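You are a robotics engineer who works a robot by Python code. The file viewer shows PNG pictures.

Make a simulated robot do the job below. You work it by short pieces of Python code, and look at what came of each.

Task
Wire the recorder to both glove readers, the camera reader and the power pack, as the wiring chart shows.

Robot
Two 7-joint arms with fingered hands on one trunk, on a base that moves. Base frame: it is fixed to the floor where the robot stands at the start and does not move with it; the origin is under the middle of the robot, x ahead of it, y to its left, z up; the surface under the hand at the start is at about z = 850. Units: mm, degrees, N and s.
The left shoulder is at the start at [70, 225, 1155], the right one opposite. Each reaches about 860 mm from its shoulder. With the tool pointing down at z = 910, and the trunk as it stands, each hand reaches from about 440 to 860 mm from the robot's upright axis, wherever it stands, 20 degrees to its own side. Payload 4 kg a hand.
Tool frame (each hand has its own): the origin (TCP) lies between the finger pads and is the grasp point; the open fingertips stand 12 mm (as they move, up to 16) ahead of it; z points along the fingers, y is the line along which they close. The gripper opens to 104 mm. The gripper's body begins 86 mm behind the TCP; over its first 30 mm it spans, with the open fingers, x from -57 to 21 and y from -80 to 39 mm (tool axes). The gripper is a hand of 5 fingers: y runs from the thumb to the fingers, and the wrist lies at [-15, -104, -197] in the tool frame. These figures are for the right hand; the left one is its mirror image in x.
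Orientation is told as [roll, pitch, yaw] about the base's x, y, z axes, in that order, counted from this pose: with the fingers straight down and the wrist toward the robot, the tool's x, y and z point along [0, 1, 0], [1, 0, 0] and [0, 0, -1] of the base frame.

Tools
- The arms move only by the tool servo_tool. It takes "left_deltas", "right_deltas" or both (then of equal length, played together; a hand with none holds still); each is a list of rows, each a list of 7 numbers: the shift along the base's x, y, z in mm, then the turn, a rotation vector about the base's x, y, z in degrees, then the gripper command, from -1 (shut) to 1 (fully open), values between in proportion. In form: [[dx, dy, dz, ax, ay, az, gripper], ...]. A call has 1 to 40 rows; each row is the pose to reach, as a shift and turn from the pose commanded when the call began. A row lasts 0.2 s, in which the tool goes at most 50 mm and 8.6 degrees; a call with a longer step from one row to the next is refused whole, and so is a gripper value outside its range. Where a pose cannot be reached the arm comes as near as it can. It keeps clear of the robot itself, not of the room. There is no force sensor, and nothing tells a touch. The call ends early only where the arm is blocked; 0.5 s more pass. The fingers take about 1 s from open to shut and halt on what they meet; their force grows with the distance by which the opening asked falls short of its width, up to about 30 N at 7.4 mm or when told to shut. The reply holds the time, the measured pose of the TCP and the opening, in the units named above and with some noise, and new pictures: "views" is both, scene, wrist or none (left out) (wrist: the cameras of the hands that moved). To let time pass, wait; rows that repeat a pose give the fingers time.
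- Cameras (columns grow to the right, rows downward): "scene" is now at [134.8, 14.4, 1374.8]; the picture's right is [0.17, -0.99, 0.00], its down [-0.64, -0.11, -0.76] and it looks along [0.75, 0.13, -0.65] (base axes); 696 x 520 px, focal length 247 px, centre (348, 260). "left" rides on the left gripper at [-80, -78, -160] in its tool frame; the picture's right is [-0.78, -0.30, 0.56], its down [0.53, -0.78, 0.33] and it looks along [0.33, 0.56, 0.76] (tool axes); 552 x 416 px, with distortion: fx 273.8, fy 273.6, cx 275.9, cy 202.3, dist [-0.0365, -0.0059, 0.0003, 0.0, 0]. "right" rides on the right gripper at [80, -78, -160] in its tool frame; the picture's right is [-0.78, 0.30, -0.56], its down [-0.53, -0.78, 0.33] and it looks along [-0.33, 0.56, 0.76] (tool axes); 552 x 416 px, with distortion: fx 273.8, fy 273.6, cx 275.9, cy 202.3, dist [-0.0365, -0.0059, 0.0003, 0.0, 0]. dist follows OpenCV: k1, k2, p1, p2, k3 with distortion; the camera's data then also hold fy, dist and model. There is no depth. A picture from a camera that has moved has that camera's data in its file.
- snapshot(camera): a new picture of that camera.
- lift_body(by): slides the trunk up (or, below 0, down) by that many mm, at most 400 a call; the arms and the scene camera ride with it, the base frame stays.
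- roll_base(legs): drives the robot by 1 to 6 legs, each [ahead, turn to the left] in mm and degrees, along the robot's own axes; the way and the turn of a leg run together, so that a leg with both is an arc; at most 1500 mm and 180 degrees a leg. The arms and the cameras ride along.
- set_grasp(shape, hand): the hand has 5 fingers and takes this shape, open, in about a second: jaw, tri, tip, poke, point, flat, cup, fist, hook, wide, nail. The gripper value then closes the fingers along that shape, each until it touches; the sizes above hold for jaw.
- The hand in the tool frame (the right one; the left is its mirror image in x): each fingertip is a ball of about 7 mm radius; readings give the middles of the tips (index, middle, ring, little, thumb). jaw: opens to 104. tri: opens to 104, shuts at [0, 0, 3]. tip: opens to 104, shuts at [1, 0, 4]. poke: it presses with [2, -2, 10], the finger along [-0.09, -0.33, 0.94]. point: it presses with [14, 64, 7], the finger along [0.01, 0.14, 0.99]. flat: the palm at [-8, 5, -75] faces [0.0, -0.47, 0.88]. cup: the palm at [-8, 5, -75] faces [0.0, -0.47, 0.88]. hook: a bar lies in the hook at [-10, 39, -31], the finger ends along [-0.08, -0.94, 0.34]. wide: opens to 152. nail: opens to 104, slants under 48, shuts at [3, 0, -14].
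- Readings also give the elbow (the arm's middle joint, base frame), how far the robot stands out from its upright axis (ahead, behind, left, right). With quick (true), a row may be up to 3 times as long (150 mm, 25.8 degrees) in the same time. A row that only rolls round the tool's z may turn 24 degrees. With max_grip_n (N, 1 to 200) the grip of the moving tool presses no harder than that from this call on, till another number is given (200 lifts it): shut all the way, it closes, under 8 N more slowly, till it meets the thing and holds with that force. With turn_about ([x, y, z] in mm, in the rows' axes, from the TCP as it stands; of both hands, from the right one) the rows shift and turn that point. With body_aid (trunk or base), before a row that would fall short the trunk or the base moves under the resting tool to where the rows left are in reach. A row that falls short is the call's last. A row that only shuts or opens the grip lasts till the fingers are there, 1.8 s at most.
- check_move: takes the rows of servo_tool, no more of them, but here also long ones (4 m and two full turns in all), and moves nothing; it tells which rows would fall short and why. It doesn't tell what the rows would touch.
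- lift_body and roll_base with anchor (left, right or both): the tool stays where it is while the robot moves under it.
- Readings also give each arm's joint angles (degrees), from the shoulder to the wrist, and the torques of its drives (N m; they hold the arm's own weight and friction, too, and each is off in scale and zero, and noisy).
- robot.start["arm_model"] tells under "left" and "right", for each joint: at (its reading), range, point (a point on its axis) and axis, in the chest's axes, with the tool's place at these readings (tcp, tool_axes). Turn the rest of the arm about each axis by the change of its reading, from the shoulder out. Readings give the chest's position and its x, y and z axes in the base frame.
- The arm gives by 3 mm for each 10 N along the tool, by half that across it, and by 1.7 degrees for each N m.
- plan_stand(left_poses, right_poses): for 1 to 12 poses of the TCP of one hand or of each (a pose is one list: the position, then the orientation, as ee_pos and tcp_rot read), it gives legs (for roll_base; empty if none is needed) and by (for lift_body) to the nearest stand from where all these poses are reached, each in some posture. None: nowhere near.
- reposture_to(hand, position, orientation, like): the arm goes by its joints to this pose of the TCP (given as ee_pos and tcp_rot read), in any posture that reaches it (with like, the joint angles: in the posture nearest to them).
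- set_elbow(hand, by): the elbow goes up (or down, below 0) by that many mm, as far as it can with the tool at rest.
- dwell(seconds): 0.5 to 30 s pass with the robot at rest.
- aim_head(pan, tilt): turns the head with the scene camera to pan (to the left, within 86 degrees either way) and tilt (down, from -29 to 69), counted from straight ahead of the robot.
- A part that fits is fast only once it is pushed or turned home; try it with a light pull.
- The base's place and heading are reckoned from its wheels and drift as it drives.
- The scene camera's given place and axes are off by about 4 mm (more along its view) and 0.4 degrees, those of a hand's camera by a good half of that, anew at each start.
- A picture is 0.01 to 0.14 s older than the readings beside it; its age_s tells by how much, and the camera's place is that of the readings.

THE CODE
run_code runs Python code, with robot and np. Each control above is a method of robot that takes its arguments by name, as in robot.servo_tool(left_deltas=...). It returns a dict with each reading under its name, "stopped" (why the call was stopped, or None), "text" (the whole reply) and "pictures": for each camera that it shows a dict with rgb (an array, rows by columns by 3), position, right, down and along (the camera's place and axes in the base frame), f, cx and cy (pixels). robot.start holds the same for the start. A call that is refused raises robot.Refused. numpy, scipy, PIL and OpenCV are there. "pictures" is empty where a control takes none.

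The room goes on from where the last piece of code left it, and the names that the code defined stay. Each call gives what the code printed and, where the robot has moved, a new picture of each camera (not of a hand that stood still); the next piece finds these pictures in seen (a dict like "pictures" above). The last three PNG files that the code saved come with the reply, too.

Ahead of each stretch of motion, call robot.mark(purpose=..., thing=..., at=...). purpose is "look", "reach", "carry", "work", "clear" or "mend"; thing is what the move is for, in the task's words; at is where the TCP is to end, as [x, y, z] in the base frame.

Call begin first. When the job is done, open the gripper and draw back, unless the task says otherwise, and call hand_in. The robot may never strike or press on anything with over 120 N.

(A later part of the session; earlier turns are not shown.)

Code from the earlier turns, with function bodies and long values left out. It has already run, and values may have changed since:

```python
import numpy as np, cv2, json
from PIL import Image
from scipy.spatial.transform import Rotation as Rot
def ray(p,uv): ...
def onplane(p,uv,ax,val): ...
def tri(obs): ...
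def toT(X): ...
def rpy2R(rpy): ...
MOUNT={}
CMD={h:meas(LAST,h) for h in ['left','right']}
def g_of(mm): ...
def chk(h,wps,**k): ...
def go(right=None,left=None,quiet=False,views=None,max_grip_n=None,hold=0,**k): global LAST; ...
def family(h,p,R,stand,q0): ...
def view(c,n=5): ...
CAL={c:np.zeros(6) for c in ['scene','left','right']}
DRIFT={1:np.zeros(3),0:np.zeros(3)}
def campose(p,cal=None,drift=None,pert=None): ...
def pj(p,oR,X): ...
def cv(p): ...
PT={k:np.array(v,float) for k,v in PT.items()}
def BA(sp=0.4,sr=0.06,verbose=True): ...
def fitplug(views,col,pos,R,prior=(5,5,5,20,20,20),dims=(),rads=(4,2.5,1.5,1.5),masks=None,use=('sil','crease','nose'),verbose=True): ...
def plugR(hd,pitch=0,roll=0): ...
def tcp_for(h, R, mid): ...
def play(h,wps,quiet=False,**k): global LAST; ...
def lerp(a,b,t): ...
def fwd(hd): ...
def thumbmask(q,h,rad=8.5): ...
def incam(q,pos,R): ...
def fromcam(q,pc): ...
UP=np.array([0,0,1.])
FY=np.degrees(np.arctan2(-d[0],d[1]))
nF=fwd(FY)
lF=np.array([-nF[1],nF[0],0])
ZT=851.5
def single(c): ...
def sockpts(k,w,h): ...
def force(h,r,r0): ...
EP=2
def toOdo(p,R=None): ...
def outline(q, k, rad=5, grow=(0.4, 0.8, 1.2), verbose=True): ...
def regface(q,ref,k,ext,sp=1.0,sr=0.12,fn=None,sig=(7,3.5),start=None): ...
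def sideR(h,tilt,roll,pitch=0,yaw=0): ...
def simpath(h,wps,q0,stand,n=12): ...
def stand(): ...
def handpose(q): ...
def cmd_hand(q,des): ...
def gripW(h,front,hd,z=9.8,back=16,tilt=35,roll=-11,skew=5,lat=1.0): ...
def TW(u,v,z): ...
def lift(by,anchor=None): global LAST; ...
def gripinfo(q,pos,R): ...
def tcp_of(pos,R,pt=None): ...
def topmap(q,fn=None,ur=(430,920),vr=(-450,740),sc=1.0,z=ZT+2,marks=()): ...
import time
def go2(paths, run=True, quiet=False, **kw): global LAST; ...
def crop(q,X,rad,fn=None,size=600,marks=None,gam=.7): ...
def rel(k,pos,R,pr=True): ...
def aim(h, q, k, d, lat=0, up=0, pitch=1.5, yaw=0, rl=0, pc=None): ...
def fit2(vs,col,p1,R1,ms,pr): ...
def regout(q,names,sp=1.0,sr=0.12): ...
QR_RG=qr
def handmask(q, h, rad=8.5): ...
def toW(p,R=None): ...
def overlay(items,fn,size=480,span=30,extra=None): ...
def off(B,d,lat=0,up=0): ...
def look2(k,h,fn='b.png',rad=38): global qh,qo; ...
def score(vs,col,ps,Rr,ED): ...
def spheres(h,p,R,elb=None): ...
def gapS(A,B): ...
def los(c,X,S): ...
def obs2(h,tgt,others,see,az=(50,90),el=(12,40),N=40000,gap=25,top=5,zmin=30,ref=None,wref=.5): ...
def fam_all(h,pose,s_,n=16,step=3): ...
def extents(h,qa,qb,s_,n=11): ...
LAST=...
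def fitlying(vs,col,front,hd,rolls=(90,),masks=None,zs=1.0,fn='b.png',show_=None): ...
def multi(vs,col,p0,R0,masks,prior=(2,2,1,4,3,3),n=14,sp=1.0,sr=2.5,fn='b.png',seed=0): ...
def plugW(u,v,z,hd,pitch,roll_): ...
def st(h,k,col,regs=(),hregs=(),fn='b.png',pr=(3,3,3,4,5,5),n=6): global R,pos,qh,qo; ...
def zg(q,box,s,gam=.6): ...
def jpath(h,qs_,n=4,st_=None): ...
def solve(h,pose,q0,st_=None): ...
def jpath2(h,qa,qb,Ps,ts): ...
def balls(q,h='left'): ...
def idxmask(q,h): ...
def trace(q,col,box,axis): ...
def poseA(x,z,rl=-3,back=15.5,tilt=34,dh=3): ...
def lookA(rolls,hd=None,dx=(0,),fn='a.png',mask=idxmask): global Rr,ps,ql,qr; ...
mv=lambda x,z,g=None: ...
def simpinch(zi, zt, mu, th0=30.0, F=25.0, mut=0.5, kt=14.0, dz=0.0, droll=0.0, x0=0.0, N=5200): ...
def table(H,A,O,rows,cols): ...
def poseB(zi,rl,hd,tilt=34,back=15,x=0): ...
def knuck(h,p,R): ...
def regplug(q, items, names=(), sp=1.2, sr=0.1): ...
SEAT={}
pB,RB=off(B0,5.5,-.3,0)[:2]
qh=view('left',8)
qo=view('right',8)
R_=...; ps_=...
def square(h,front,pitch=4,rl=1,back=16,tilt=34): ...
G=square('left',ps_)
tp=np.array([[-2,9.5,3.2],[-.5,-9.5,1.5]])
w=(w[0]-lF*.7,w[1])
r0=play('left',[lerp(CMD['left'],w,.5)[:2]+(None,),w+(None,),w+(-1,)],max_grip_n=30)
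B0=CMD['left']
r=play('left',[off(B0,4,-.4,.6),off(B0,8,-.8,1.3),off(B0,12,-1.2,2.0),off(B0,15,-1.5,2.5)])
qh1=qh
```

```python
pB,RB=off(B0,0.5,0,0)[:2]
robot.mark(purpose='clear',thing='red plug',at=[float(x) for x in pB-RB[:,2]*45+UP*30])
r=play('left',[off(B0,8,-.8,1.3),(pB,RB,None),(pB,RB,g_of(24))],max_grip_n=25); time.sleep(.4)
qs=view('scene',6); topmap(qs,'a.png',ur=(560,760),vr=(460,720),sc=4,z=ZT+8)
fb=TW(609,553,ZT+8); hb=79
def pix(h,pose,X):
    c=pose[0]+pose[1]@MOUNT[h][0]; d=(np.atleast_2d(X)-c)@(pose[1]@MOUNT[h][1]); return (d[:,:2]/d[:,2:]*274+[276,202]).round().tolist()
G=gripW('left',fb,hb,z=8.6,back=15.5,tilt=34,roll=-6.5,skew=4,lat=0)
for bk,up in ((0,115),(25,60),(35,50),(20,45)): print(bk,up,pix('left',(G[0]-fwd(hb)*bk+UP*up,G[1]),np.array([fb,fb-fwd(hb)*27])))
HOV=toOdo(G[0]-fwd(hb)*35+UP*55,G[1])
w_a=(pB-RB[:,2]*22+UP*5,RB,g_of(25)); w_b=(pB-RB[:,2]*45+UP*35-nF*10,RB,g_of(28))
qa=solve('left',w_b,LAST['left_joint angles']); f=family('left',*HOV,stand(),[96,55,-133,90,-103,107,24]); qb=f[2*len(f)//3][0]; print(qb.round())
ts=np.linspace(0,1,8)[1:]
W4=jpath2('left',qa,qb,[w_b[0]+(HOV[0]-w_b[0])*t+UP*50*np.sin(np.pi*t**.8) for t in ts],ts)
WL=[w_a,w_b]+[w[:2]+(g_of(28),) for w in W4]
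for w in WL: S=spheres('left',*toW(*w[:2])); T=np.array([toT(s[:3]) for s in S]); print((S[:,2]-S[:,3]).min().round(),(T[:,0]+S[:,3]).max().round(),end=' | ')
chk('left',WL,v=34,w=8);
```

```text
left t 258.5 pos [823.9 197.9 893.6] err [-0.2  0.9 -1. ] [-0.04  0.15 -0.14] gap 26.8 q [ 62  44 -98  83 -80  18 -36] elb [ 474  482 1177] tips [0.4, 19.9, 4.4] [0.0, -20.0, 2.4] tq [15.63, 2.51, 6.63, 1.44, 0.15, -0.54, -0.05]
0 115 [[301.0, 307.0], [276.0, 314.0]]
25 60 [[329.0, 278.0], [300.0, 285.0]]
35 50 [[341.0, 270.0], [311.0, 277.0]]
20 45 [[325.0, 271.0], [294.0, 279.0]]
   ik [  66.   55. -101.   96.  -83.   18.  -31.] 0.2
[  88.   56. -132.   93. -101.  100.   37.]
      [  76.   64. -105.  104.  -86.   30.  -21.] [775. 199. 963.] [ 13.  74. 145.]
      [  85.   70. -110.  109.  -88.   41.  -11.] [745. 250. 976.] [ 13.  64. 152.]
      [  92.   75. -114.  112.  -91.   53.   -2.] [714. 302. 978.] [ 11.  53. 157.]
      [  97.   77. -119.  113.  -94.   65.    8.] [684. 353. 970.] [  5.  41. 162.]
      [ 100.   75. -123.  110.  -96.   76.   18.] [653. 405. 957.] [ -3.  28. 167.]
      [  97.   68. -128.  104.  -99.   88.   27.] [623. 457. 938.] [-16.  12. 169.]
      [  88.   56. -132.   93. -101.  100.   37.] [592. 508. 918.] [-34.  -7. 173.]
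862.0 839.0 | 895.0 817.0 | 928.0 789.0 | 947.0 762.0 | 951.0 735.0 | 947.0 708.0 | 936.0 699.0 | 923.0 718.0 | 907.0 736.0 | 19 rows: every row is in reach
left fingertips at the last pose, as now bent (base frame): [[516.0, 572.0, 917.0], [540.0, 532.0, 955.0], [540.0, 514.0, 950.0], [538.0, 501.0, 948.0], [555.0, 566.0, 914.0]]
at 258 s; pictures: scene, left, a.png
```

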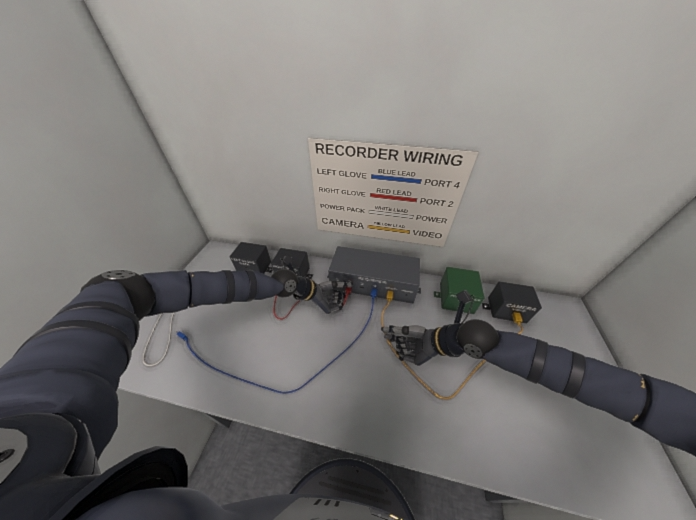

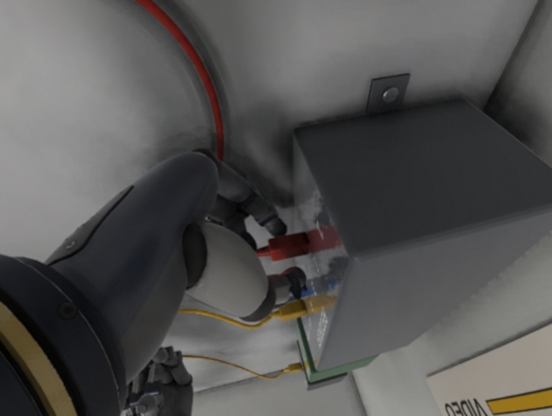

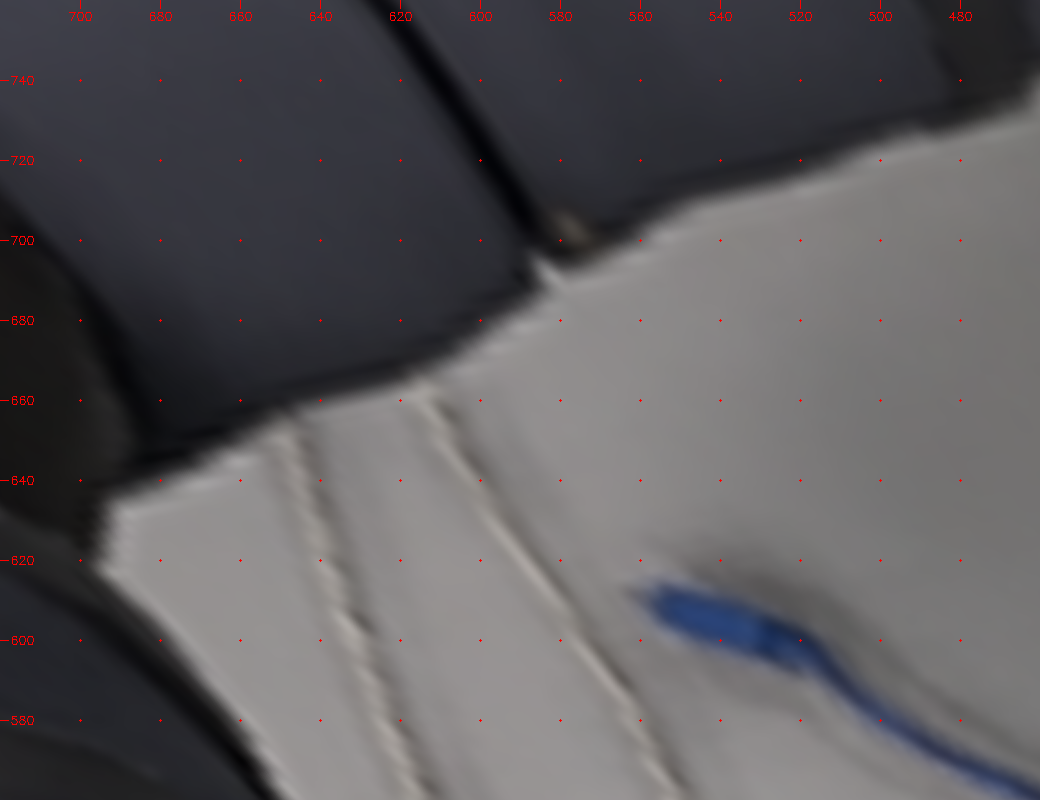

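```python
robot.mark(purpose='reach',thing='blue lead, free plug',at=[float(x) for x in HOV[0]])
r=go(left=WL,v=30,w=8); time.sleep(.6)
ql=view('left',6); qr=view('right',3)
pb,Rb=fitlying([ql],'b',fb,hb,rolls=(60,75,90,105,120),masks=[thumbmask(ql,'left')])
Image.fromarray(zg(qr,(40,120,280,330),4,.7)).save('a.png')
```

```text
left t 263.1 pos [536.1 566.4 918.7] err [ 0.2 -1.   0.7] [-0.1   0.1   0.21] gap 29.2 q [  78   60 -118   93 -107  106   36] elb [ 420  540 1252]
60 18 [610.  551.  861.4] [77.4  2.6 68.9]
75 55 [607.6 551.3 861.1] [79.3  0.4 91.3]
90 58 [606.8 550.4 860.2] [80.6  3.6 91.4]
105 48 [608.  552.9 861. ] [79.6  1.  91.2]
120 35 [607.3 551.7 861.2] [ 79.1   0.2 138.7]
at 263 s; pictures: scene, left, b.png, a.png
```

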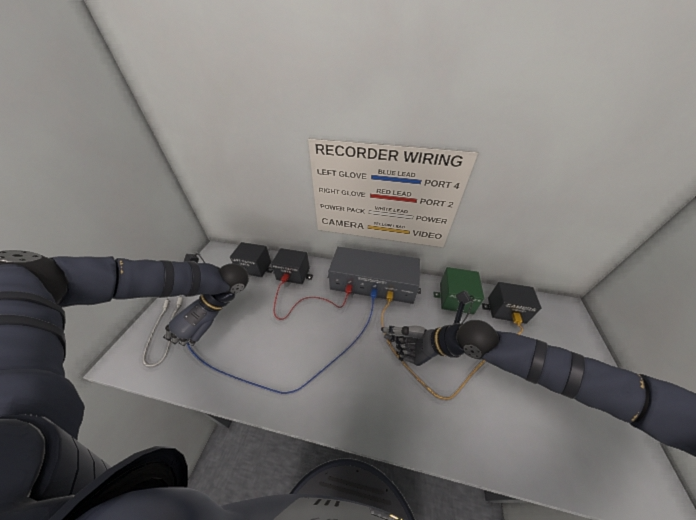

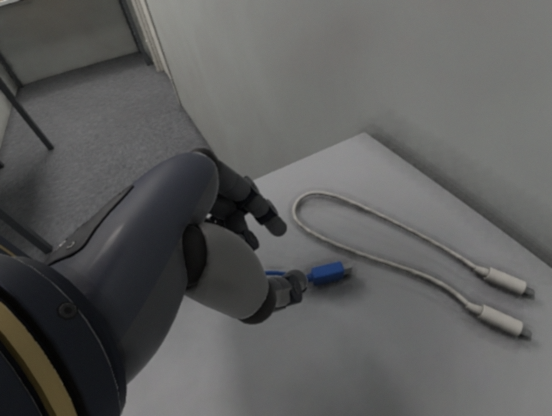

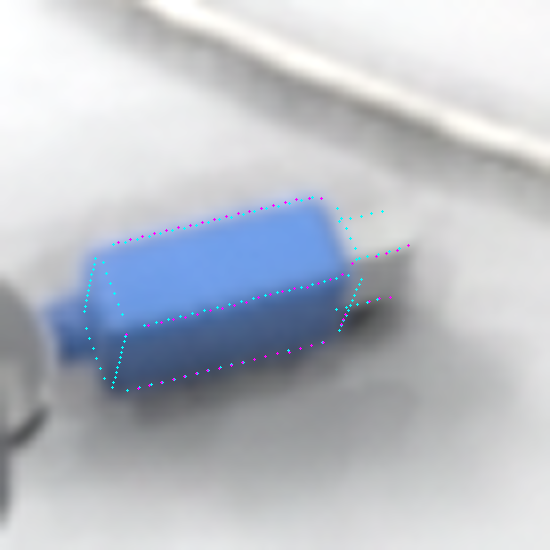

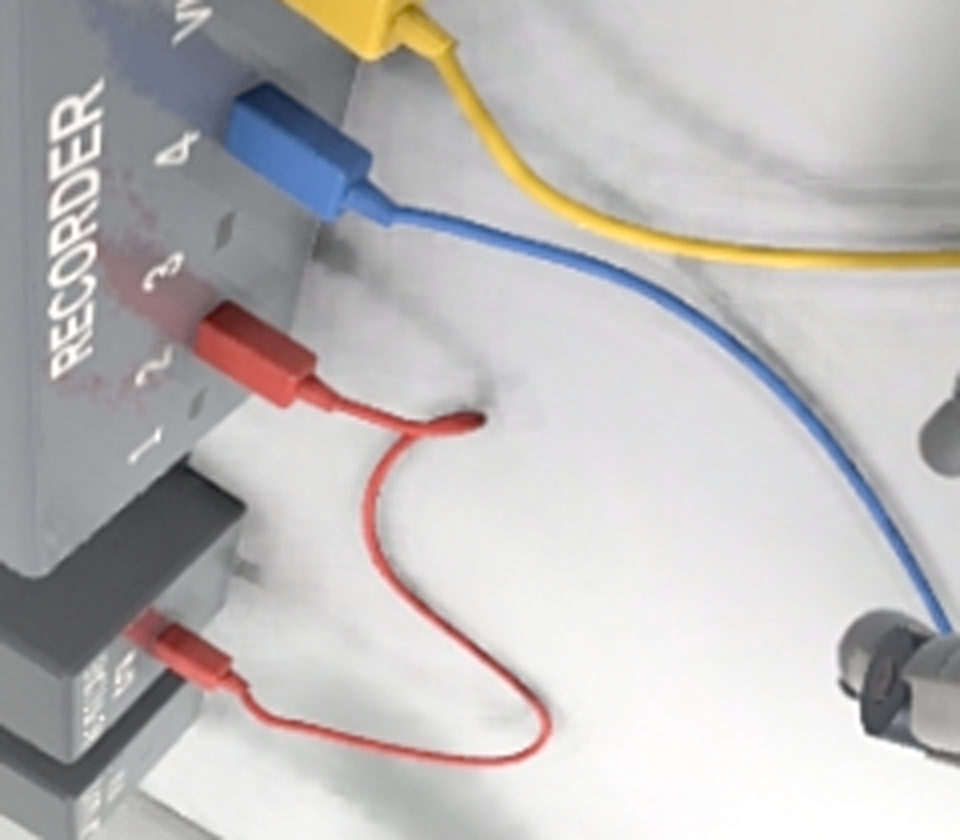

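```python
pb=onplane(cv(ql),pj(ql,campose(ql),TW(607.4,551,860.6))[0],2,ZT+8.5); hdb=79.6
G=gripW('left',pb,hdb,z=8.6,back=15.5,tilt=34,roll=-6.5,skew=1,lat=0)
w=cmd_hand(ql,(G[0]+UP*3,G[1]))+(g_of(25),); mid=(w[0]+UP*22-fwd(hdb)*6,w[1],g_of(25))
chk('left',[mid,w],v=20)
robot.mark(purpose='reach',thing='blue lead, free plug',at=[float(x) for x in w[0]])
r=go(left=[mid,w],v=20); time.sleep(.5)
ql=view('left',5)
ps,Rr=multi([ql],'b',pb,plugR(hdb,0,90),[thumbmask(ql,'left')],prior=(2,2,.4,3,2,2),n=10); gripinfo(ql,ps,Rr)
```

```text
5 rows: every row is in reach
left fingertips at the last pose, as now bent (base frame): [[521.0, 607.0, 865.0], [543.0, 567.0, 899.0], [543.0, 549.0, 896.0], [542.0, 536.0, 896.0], [563.0, 599.0, 860.0]]
left t 264.5 pos [540.8 602.  865.4] err [-0.7  0.5 -0.2] [ 0.11 -0.13  0.04] gap 22.6 q [  72   56 -119   82 -111   97   30] elb [ 432  529 1228]
52 [607.4 549.5 859.8] [78.7 -0.5 89.1]
52 [607.5 549.4 859.9] [78.9 -0.1 89. ]
52 [607.5 549.5 859.9] [78.6 -0.7 88.9]
hand [543.2 594.8 866.8] index, thumb in the plug frame [[-14.3, 6.4, -19.6], [-13.6, 2.7, 20.2]]
at 264 s; pictures: scene, left, b.png
```

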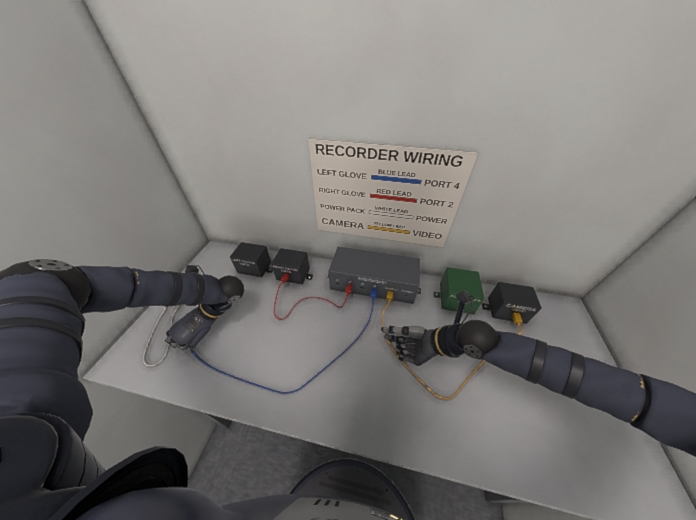

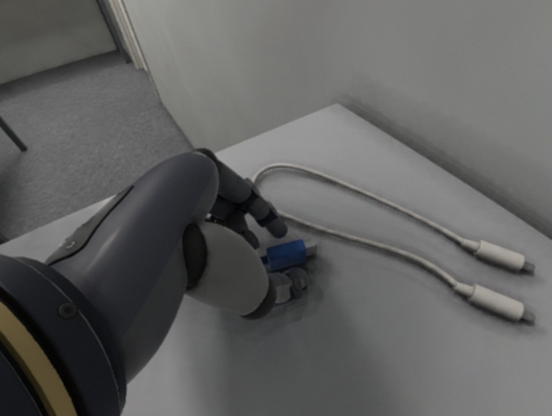

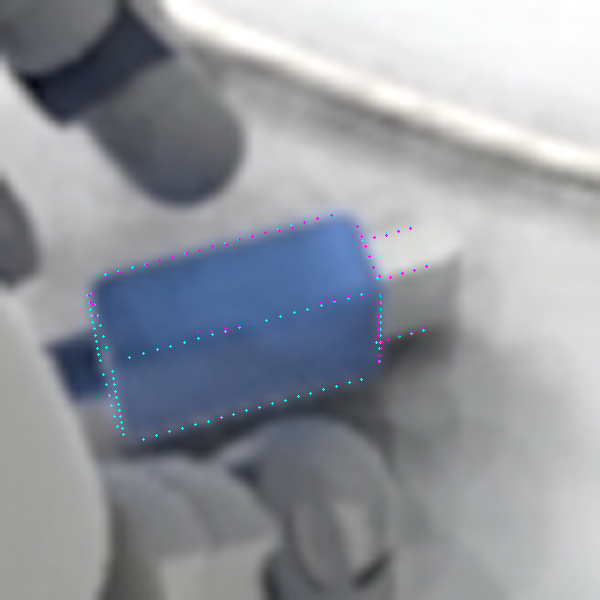

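```python
QW1=ql
p0,Rc=CMD['left']; p1=p0-UP*3.8-fwd(hdb)*1.8
r=play('left',[(p1,Rc,g_of(20)),(p1-UP*1.4,Rc,g_of(12)),(p1-UP*1.4,Rc,-1)],max_grip_n=26); time.sleep(.5)
q_=view('left',5); ps,Rr=multi([q_],'b',ps,Rr,[thumbmask(q_,'left')],prior=(2.5,2.5,.4,3,3,3),sp=1.5); gripinfo(q_,ps,Rr); HELD=incam(q_,ps,Rr); hp=handpose(q_); ptool=(hp[1].T@(ps-hp[0]),hp[1].T@Rr); print(ptool)
# refine the left glove reader's place with the earlier close view
BA(verbose=False); print({k:toT(PT[k]).round(1).tolist() for k in ['LG','RG','p2','p4','pow','PP']},DRIFT[EP],CAL)
st0=stand(); INS=toOdo(*tcp_of(PT['LG'],plugR(FY,3,0)))
poL=PT['LG']-112*nF-170*lF+42*UP; OBL=toOdo(poL,rpy2R([20,0,-8]))
for dz in (-100,-150,-200):
    s_=(st0[0],st0[1],st0[2],st0[3]+dz)
    print(dz,'left',[(q.round().astype(int).tolist(),toT(e).round().astype(int).tolist()) for q,e in family('left',*INS,s_,[70,60,-100,50,-60,50,-50])[::4]])
    print(dz,'right',[(q.round().astype(int).tolist(),toT(e).round().astype(int).tolist()) for q,e in family('right',*OBL,s_,[85,-10,-96,60,-136,82,-60])[::3]])
```

```text
left t 265.7 pos [540.2 599.7 861.3] err [-1.  -0.1  0.9] [ 0.19 -0.24  0.13] gap 13.7 q [  71   56 -119   81 -111   97   30] elb [ 432  530 1222] tips [-0.7, 10.2, 2.1] [-1.8, -10.1, 1.2] tq [11.73, 2.66, 3.6, -0.01, 0.14, 0.73, -0.12]
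30 [608.4 548.3 860.3] [78.5 -2.5 90.6]
29 [608.2 548.2 859.9] [79.8 -1.  90.3]
29 [608.1 548.4 859.6] [79.2 -1.2 90.2]
hand [543.5 591.5 861.7] index, thumb in the plug frame [[-16.4, 1.8, -11.1], [-15.3, 1.2, 9.2]]
(array([-14.025,  -1.488,  11.101]), array([[-0.852, -0.523, -0.025],
       [-0.03 ,  0.097, -0.995],
       [ 0.523, -0.847, -0.099]]))
{'LG': [859.1, 469.4, 892.0], 'RG': [859.5, 318.1, 892.0], 'p2': [859.1, 103.3, 892.0], 'p4': [858.6, 23.3, 892.0], 'pow': [858.1, -76.6, 892.0], 'PP': [857.4, -241.8, 892.0]} [ 0.948 -6.072 -0.158] {'scene': array([ 0.396, -0.987,  0.066,  0.074,  0.116,  0.177]), 'left': array([-1.177,  1.214, -0.794, -0.158, -0.366, -0.102]), 'right': array([-0.51 , -0.091, -4.181,  0.101, -0.15 ,  0.185])}
-100 left [([48, 34, 30, 35, -138, 101, -98], [513, 409, 1033]), ([54, 28, 52, 35, -164, 105, -105], [537, 387, 1042]), ([54, 55, -53, 35, -60, 79, -94], [470, 478, 1091]), ([77, 57, -113, 35, -15, 70, -105], [488, 482, 1145])]
-100 right []
-150 left [([49, 35, 28, 43, -135, 107, -91], [512, 412, 986]), ([56, 27, 50, 43, -164, 112, -100], [546, 381, 998]), ([57, 60, -54, 43, -60, 80, -87], [456, 494, 1061]), ([85, 62, -115, 43, -20, 70, -99], [471, 497, 1125])]
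-150 right []
-200 left [([52, 36, 26, 47, -133, 112, -85], [518, 416, 948]), ([49, 52, -10, 47, -93, 96, -79], [468, 472, 975]), ([70, 65, -70, 47, -51, 79, -84], [449, 506, 1049]), ([101, 62, -132, 47, -15, 71, -97], [466, 501, 1115])]
-200 right []
at 266 s; pictures: scene, left, b.png
```

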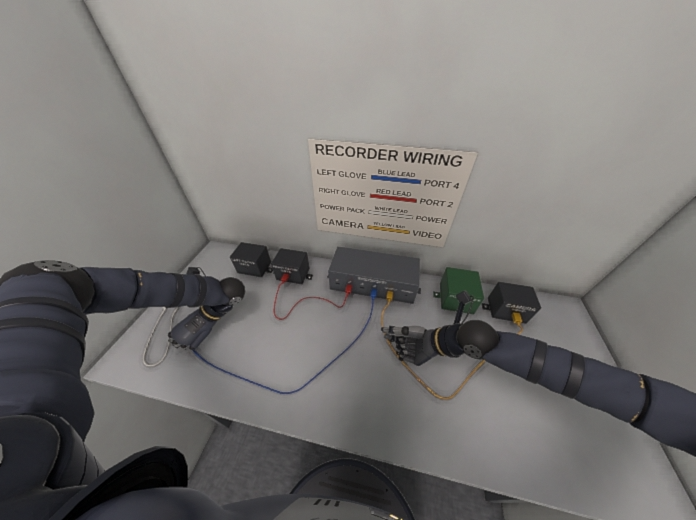

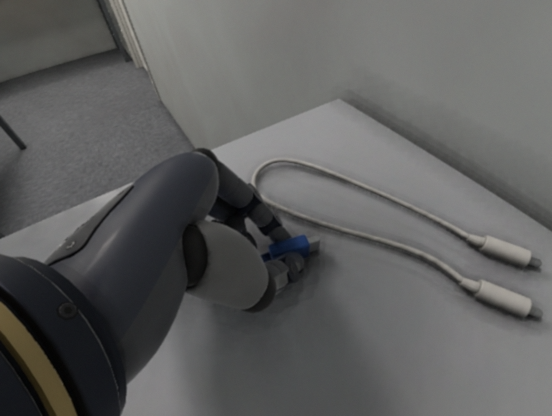

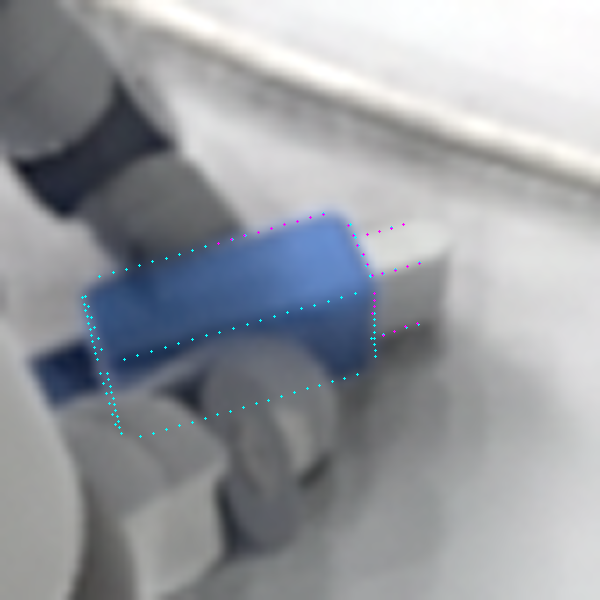

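```python
DZ=130
LKL=toOdo(*tcp_of(PT['LG']-nF*62+UP*(14+DZ),plugR(FY,4,1)))
WL=[plugW(612,548,900,75,-2,88),plugW(650,530,960,52,-6,66),plugW(715,500,1010,24,-3,34),LKL+(None,)]
q=simpath('left',WL,LAST['left_joint angles'],stand())
Ro=toW(*CMD['right'])[1]; OBL=toOdo(TW(715,345,927+DZ),Ro); WR=[toOdo(TW(700,120,1020),Ro)+(None,),OBL+(None,)]
q=simpath('right',WR,LAST['right_joint angles'],stand())
print(pix('right',(TW(715,345,927),Ro),np.array([PT['LG'],PT['LG']-nF*70+UP*14,PT['RG'],PT['RG']-nF*27])),gapS(spheres('right',*OBL),spheres('left',*LKL)))
P={'left':(WL,0,dict(v=24,w=7)),'right':(WR,4,dict(v=34))}
go2(P,run=False);
```

```text
q [  77.   62. -119.   92. -115.   99.   30.] err 0.0 elbow [ 462.  499. 1251.] v range 481.0 499.0 cam 94
  q [  86.   84. -118.  117. -138.   84.   21.] err 0.0 elbow [ 353.  540. 1284.] v range 505.0 540.0 cam 104
  q [  92.   98. -112.  107. -103.   44.  -36.] err 0.0 elbow [ 269.  542. 1289.] v range 542.0 544.0 cam 107
  q [  87.   75. -112.   62.  -30.   64.  -95.] err 0.0 elbow [ 402.  529. 1285.] v range 529.0 544.0 cam 107
  q [  62.   23.  -83.  107. -123.   53.   -3.] err 0.0 elbow [ 585. -343. 1152.] v range -447.0 -343.0 cam 107
  q [  68.  -17.  -82.   66. -121.   54.   -5.] err 0.0 elbow [ 594. -117. 1184.] v range -324.0 -117.0 cam 107
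[[103.0, 203.0], [155.0, 252.0], [133.0, 74.0], [168.0, 100.0]] 121.7621707729003
20 rows {'left': 20, 'right': 14} every row is in reach
left fingertips at the last pose, as now bent (base frame): [[724.0, 557.0, 1026.0], [685.0, 593.0, 1048.0], [668.0, 589.0, 1053.0], [655.0, 587.0, 1054.0], [726.0, 556.0, 1046.0]]
right fingertips at the last pose, as now bent (base frame): [[676.0, 423.0, 1037.0], [662.0, 378.0, 1070.0], [645.0, 372.0, 1073.0], [633.0, 365.0, 1074.0], [669.0, 432.0, 1078.0]]
at 266 s; pictures: scene
```

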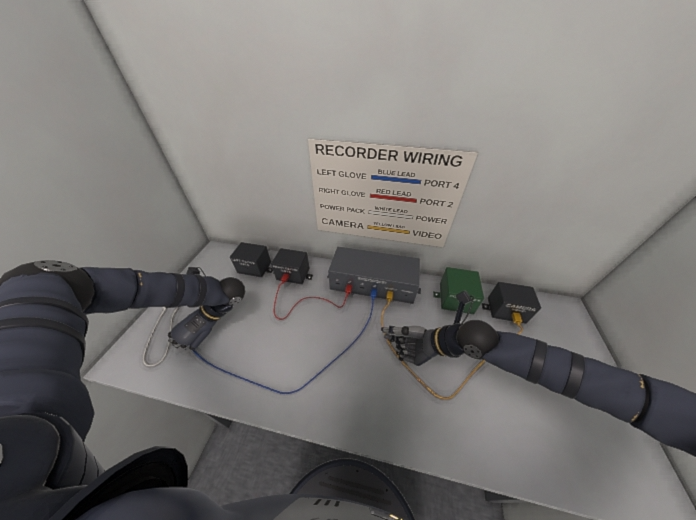

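```python
robot.mark(purpose='carry',thing='blue plug to the left glove reader',at=[float(x) for x in LKL[0]-UP*DZ])
r=go2(P)
q=single('scene'); Image.fromarray(q['rgb']).save('a.png')
if not r['stopped']:
    c0=dict(CMD); r=lift(-DZ)
    for h in CMD: CMD[h]=(c0[h][0]-UP*DZ,c0[h][1])
```

```text
left t 270.3 pos [ 722.5  557.4 1037.1] err [-0.7  0.6  0.5] [0.15 0.21 0.32] gap 12.9 q [  87   75 -112   63  -30   64  -94] elb [ 402.  530. 1289.]
right t 270.3 pos [ 671.3  422.9 1056.5] err [-1.6 -0.7 -0.5] [-0.25 -0.12 -0.02] gap 26.6 q [  72  -16  -87   67 -117   50   -1] elb [ 602. -120. 1204.]
t 272.5 stopped None base [237.4, 11.2, 6.7] chest [235.6, 14.5, 1166.9]
right [671.7, 423.4, 927.7] [35.1, 74.2, -55.6] gap 26.6 q [72.9, -16.4, -87.8, 66.8, -116.3, 49.8, -0.9] elb [612.4, -56.3, 1076.5] 
   tips [[-0.1, 21.6, 4.6], [-8.7, -3.4, -46.7], [-25.0, -7.1, -54.4], [-36.8, -8.2, -62.1], [0.0, -22.1, 3.1]] tq [15.84, -3.7, 6.11, 3.54, -0.17, -0.91, -0.18]
left [723.1, 557.6, 907.1] [9.8, 80.9, 137.4] gap 12.9 q [89.6, 75.1, -115.6, 63.2, -28.9, 63.5, -94.4] elb [344.8, 568.0, 1159.6] 
   tips [[-0.7, 10.2, 2.1], [8.0, -0.9, -58.6], [24.2, -3.5, -65.6], [36.9, -5.9, -70.5], [-1.5, -10.0, 0.6]] tq [11.1, -0.78, 6.37, -1.87, 0.79, 0.04, -0.09]
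at 272 s; pictures: scene, right, left, a.png
```

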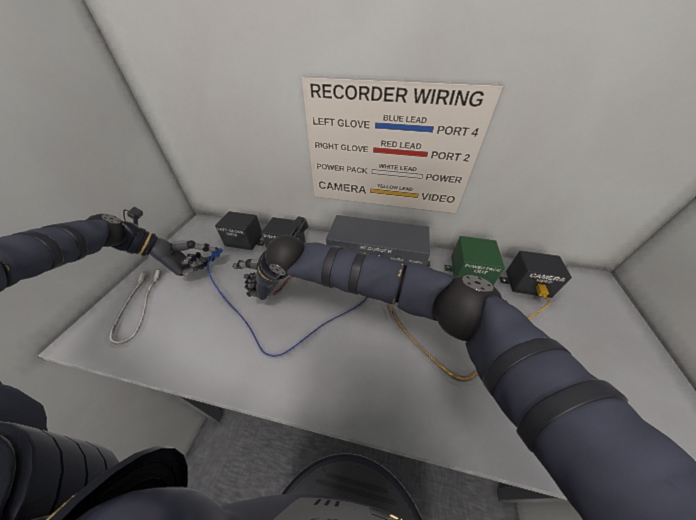

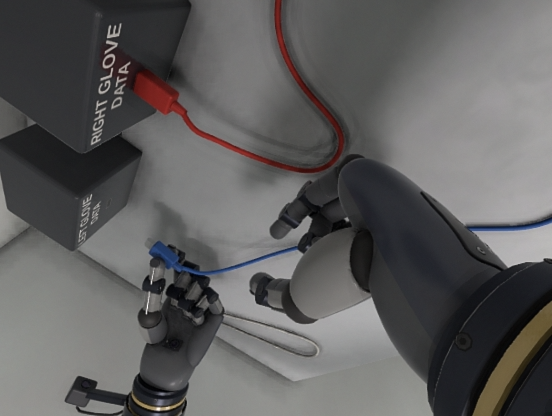

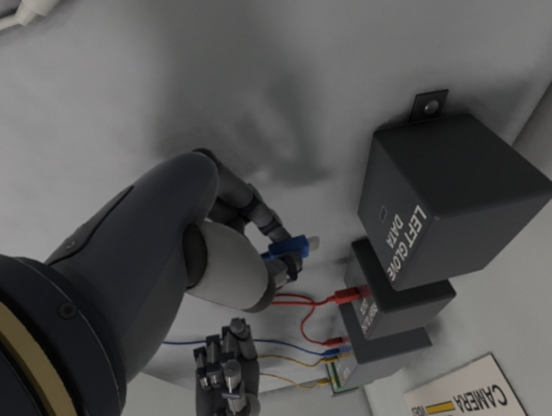

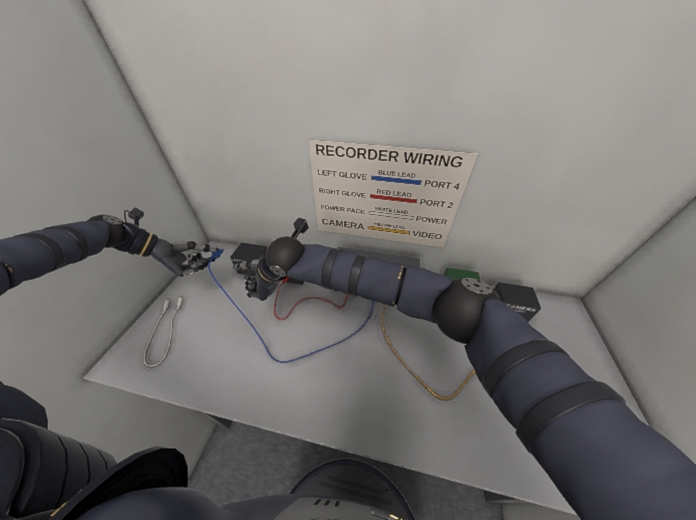

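```python
time.sleep(.5); ql=view('left',6); qr=view('right',6); QL_LG2=ql; QR_LG=qr
u1=outline(ql,'LG',rad=5); u2=outline(qr,'LG',rad=4)
Image.fromarray(np.hstack([crop(ql,PT['LG'],20,marks=sockpts('LG',12.8,5.3)),crop(qr,PT['LG'],20,marks=sockpts('LG',12.8,5.3))])).save('a.png')
for vs in ([qr],[ql]):
    ps_,R_,ED=fitplug(vs,'r',PT['RG'],plugR(FY,0,0),prior=(3,2,2,3,3,2),rads=(3.5,2.5,1.5,1.5),use=('sil','crease'),verbose=False); rel('RG',ps_,R_)
X,e=tri([(cv(ql),u1),(cv(qr),u2)]); print(toT(X).round(2),e)
Image.fromarray(zg(qr,(105,50,195,130),10)).save('c.png')
```

```text
LG pred [384.13 215.02] shift [-1.6  -1.05] score 9.4 g 0.4
LG pred [108.38 202.51] shift [0.1  0.15] score 4.4 g 0.4
front [-1.47  1.02  0.02] tip [7.02 0.94 0.25] yaw/pitch/roll [-0.6 -1.6  2.7]
front [-2.89 -0.18 -1.52] tip [ 5.61 -0.36 -1.54] yaw/pitch/roll [-1.2  0.1 -1.8]
[858.61 469.97 891.43] [array([0.8, 0.2]), array([0.6, 0.1])]
at 272 s; pictures: a.png, c.png
```

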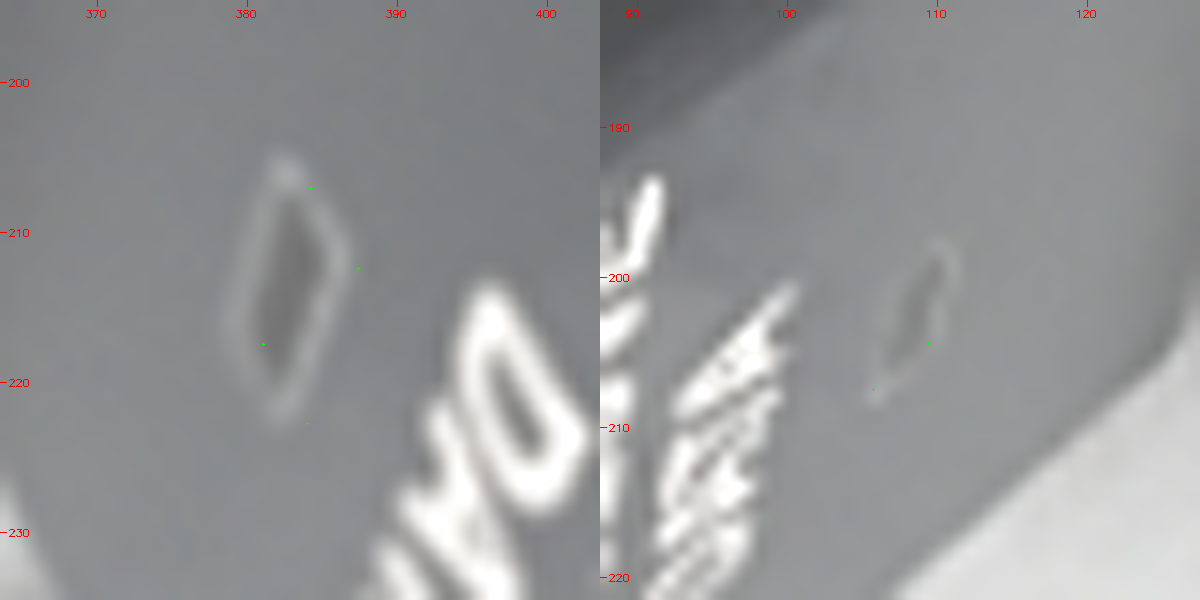

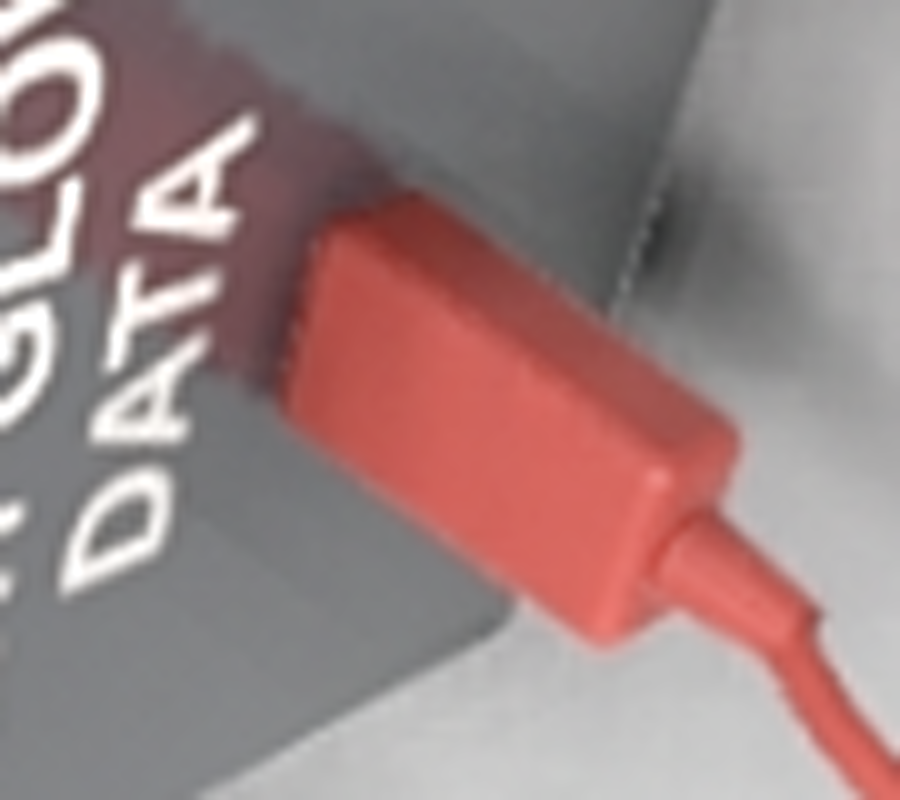

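```python
print(QR_RG['pert'],outline(QR_RG,'RG',rad=2))
```

```text
RG pred [107.6  133.21] shift [ 0.15 -0.25] score 21.0 g 0.4
[-0.237 -0.282 -0.105 -0.031  0.026 -0.009] [107.747 132.956]
at 272 s; pictures: none, as the robot has not moved
```

```python
ext=(46,-46,9,38)
regface(qr,QR_RG,'RG',ext,sp=1.5,fn='a.png')
ps_,R_,ED=fitplug([qr],'r',PT['RG'],plugR(FY,0,0),prior=(3,.3,.3,3,3,2),rads=(3,2,1.5,1.5),use=('sil','crease'),verbose=False); rel('RG',ps_,R_)
overlay([(qr,'r',ps_,R_,ED[0]),(qr,'r',PT['RG'],plugR(FY,0,0))],'b.png',size=600,span=28)
print(outline(qr,'LG',rad=3))
```

```text
pert [ 1.76 -0.12 -0.36 -0.03  0.07  0.  ] corr 0.989 sd [0.16 0.3  0.38 0.09 0.07 0.06]
front [-0.25  0.2   0.04] tip [8.25 0.12 0.24] yaw/pitch/roll [-0.6 -1.3  2.6]
LG pred [109.21 203.9 ] shift [-0.75 -1.25] score 4.4 g 0.4
[108.456 202.65 ]
at 272 s; pictures: a.png, b.png
```

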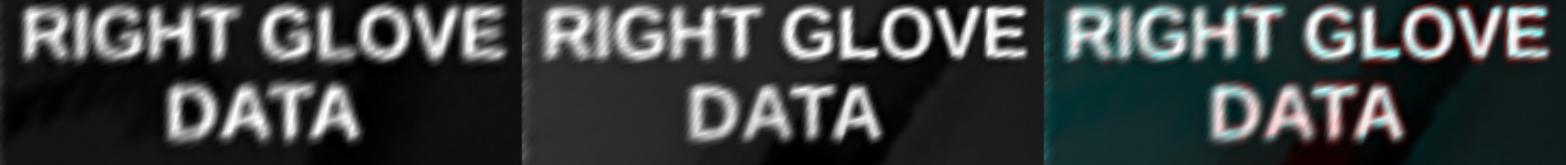

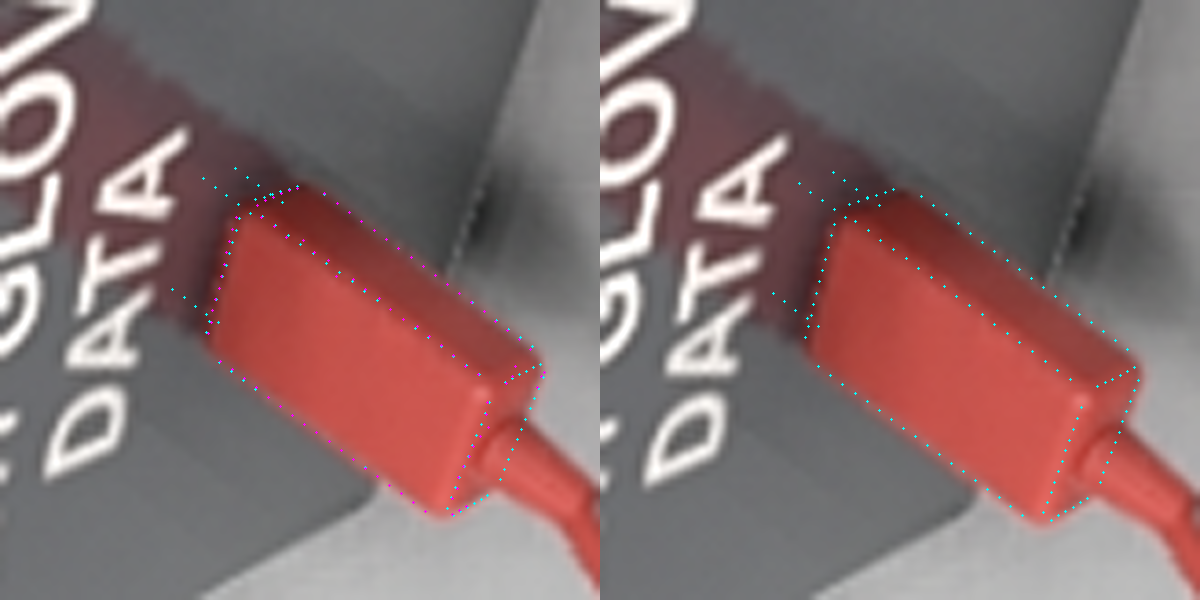

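```python
SEAT['RG']=('r',ps_,R_)
u2=outline(qr,'LG',rad=3,verbose=False); o,v=ray(cv(qr),u2); n_=nF; X=o+v*((PT['RG']-o)@n_)/(v@n_); print('on the plane',toT(X).round(2),'at height',toT(onplane(cv(qr),u2,2,892.0)).round(2))
PT['LG']=onplane(cv(qr),u2,2,892.0)
regplug(ql,[SEAT['RG']],['LG']); outline(ql,'LG',rad=2)
p1_,R1_=fromcam(ql,HELD); rel('LG',p1_,R1_)
pos,R=multi([ql,qr],'b',p1_,R1_,[thumbmask(ql,'left'),handmask(qr,'left')],prior=(3,3,3,5,6,6),n=12); rel('LG',pos,R); gripinfo(ql,pos,R)
```

```text
on the plane [860.25 468.5  891.86] at height [860.16 468.26 892.  ]
LG pred [385.17 215.67] shift [-2.65 -1.7 ] score 9.4 g 0.4
pert [ 1.81 -1.97  0.67 -0.01 -0.03  0.2 ] [82]
LG pred [382.44 214.02] shift [ 0.1  -0.05] score 9.4 g 0.4
front [-62.34   0.73  13.06] tip [-53.87   0.78  12.44] yaw/pitch/roll [0.4 4.2 1.1]
80 [796.8 468.9 904.9] [2.5 6.4 3.5]
80 [796.8 469.  904.9] [2.8 6.9 1.4]
80 [796.8 469.  904.9] [2.6 6.7 3.2]
front [-63.41   0.39  12.88] tip [-54.97  -0.09  11.94] yaw/pitch/roll [-3.3  6.4  3.5]
hand [726.5 550.3 905.5] index, thumb in the plug frame [[-15.0, 0.5, -11.6], [-15.2, 1.2, 8.7]]
at 272 s; pictures: b.png
```

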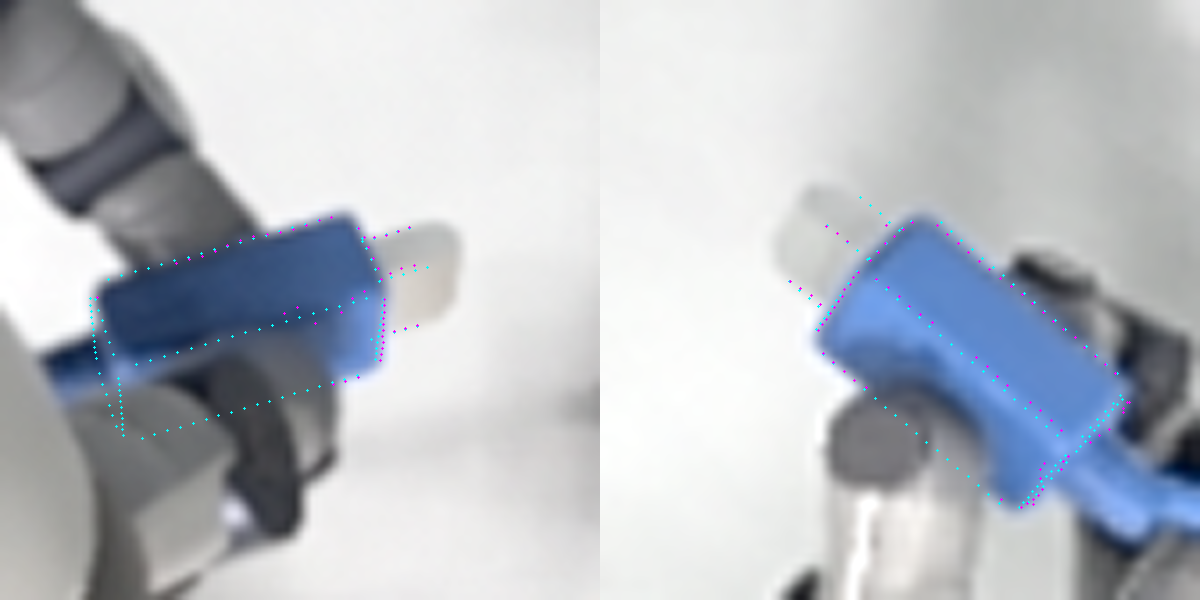

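```python
HELD=incam(ql,pos,R); ps_,R_,_=fitplug([ql,qr],'r',PT['RG'],plugR(FY,0,0),prior=(1,.5,.5,3,3,2),rads=(2,1.5,1.5),use=('sil','crease'),verbose=False); SEAT['RG']=('r',ps_,R_); rel('RG',ps_,R_)
w=aim('left',ql,'LG',-4.5,pitch=3.5,rl=1.0); print(knuck('left',*w[:2]))
robot.mark(purpose='carry',thing='blue plug to the left glove reader',at=[float(x) for x in w[0]])
mid=lerp(CMD['left'],w,0.6); mid=(mid[0]+UP*1,lerp(CMD['left'],w,0.8)[1],None)
r0=go(left=[mid,w],v=14,w=4); time.sleep(.6)
qh=view('left',5); qo=view('right',5)
regplug(qo,[SEAT['RG']],['LG']); qh['pert']=ql['pert'].copy()
Image.fromarray(np.hstack([crop(qh,PT['LG']-nF*12,45,marks=sockpts('LG',12.8,5.3)),crop(qh,PT['RG']-nF*12,30,marks=PT['RG']+np.array([[a,b,c] for a in (0,-27) for b in(-8,8) for c in (-5,5)])@np.array([nF,lF,UP]))])).save('a.png')
p1_,R1_=fromcam(qh,HELD); rel('LG',p1_,R1_)
pos,R=multi([qh,qo],'b',p1_,R1_,[thumbmask(qh,'left'),handmask(qo,'left')],prior=(3,3,3,4,5,5),n=10,fn=None); rel('LG',pos,R)
overlay([(v,'b',pos,R) for v in (qh,qo)],'b.png',size=600,span=30,extra=sockpts('LG',12.8,5.3))
```

```text
front [-0.36  0.11  0.03] tip [8.14 0.06 0.16] yaw/pitch/roll [-0.4 -0.9  1. ]
[[794, 536, 8], [777, 528, 7], [762, 519, 8], [748, 511, 11]]
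left t 273.9 pos [773.1 560.4 892.8] err [-0.2 -0.1 -0.4] [-0.09  0.21 -0.16] gap 12.9 q [  82   66 -112   51  -20   63  -99] elb [ 391  557 1136]
LG pred [108.18 202.78] shift [-0.6  0.7] score 3.3 g 0.4
pert [-0.06 -0.06 -0.79 -0.03  0.01 -0.04] [90]
front [-12.52  -1.09   1.98] tip [-4.03 -1.15  1.46] yaw/pitch/roll [-0.4  3.6  0.8]
62 [845.1 463.6 892.8] [ 2.9  1.7 -6.4]
60 [848.6 464.  892.5] [ 5.8  3.1 -4.4]
46 [846.9 463.7 892.5] [-8.1  5.1 -3.1]
front [-15.06  -4.74   0.84] tip [-6.57 -5.17  0.59] yaw/pitch/roll [-2.8  1.7 -6.4]
at 274 s; pictures: scene, left, a.png, b.png
```

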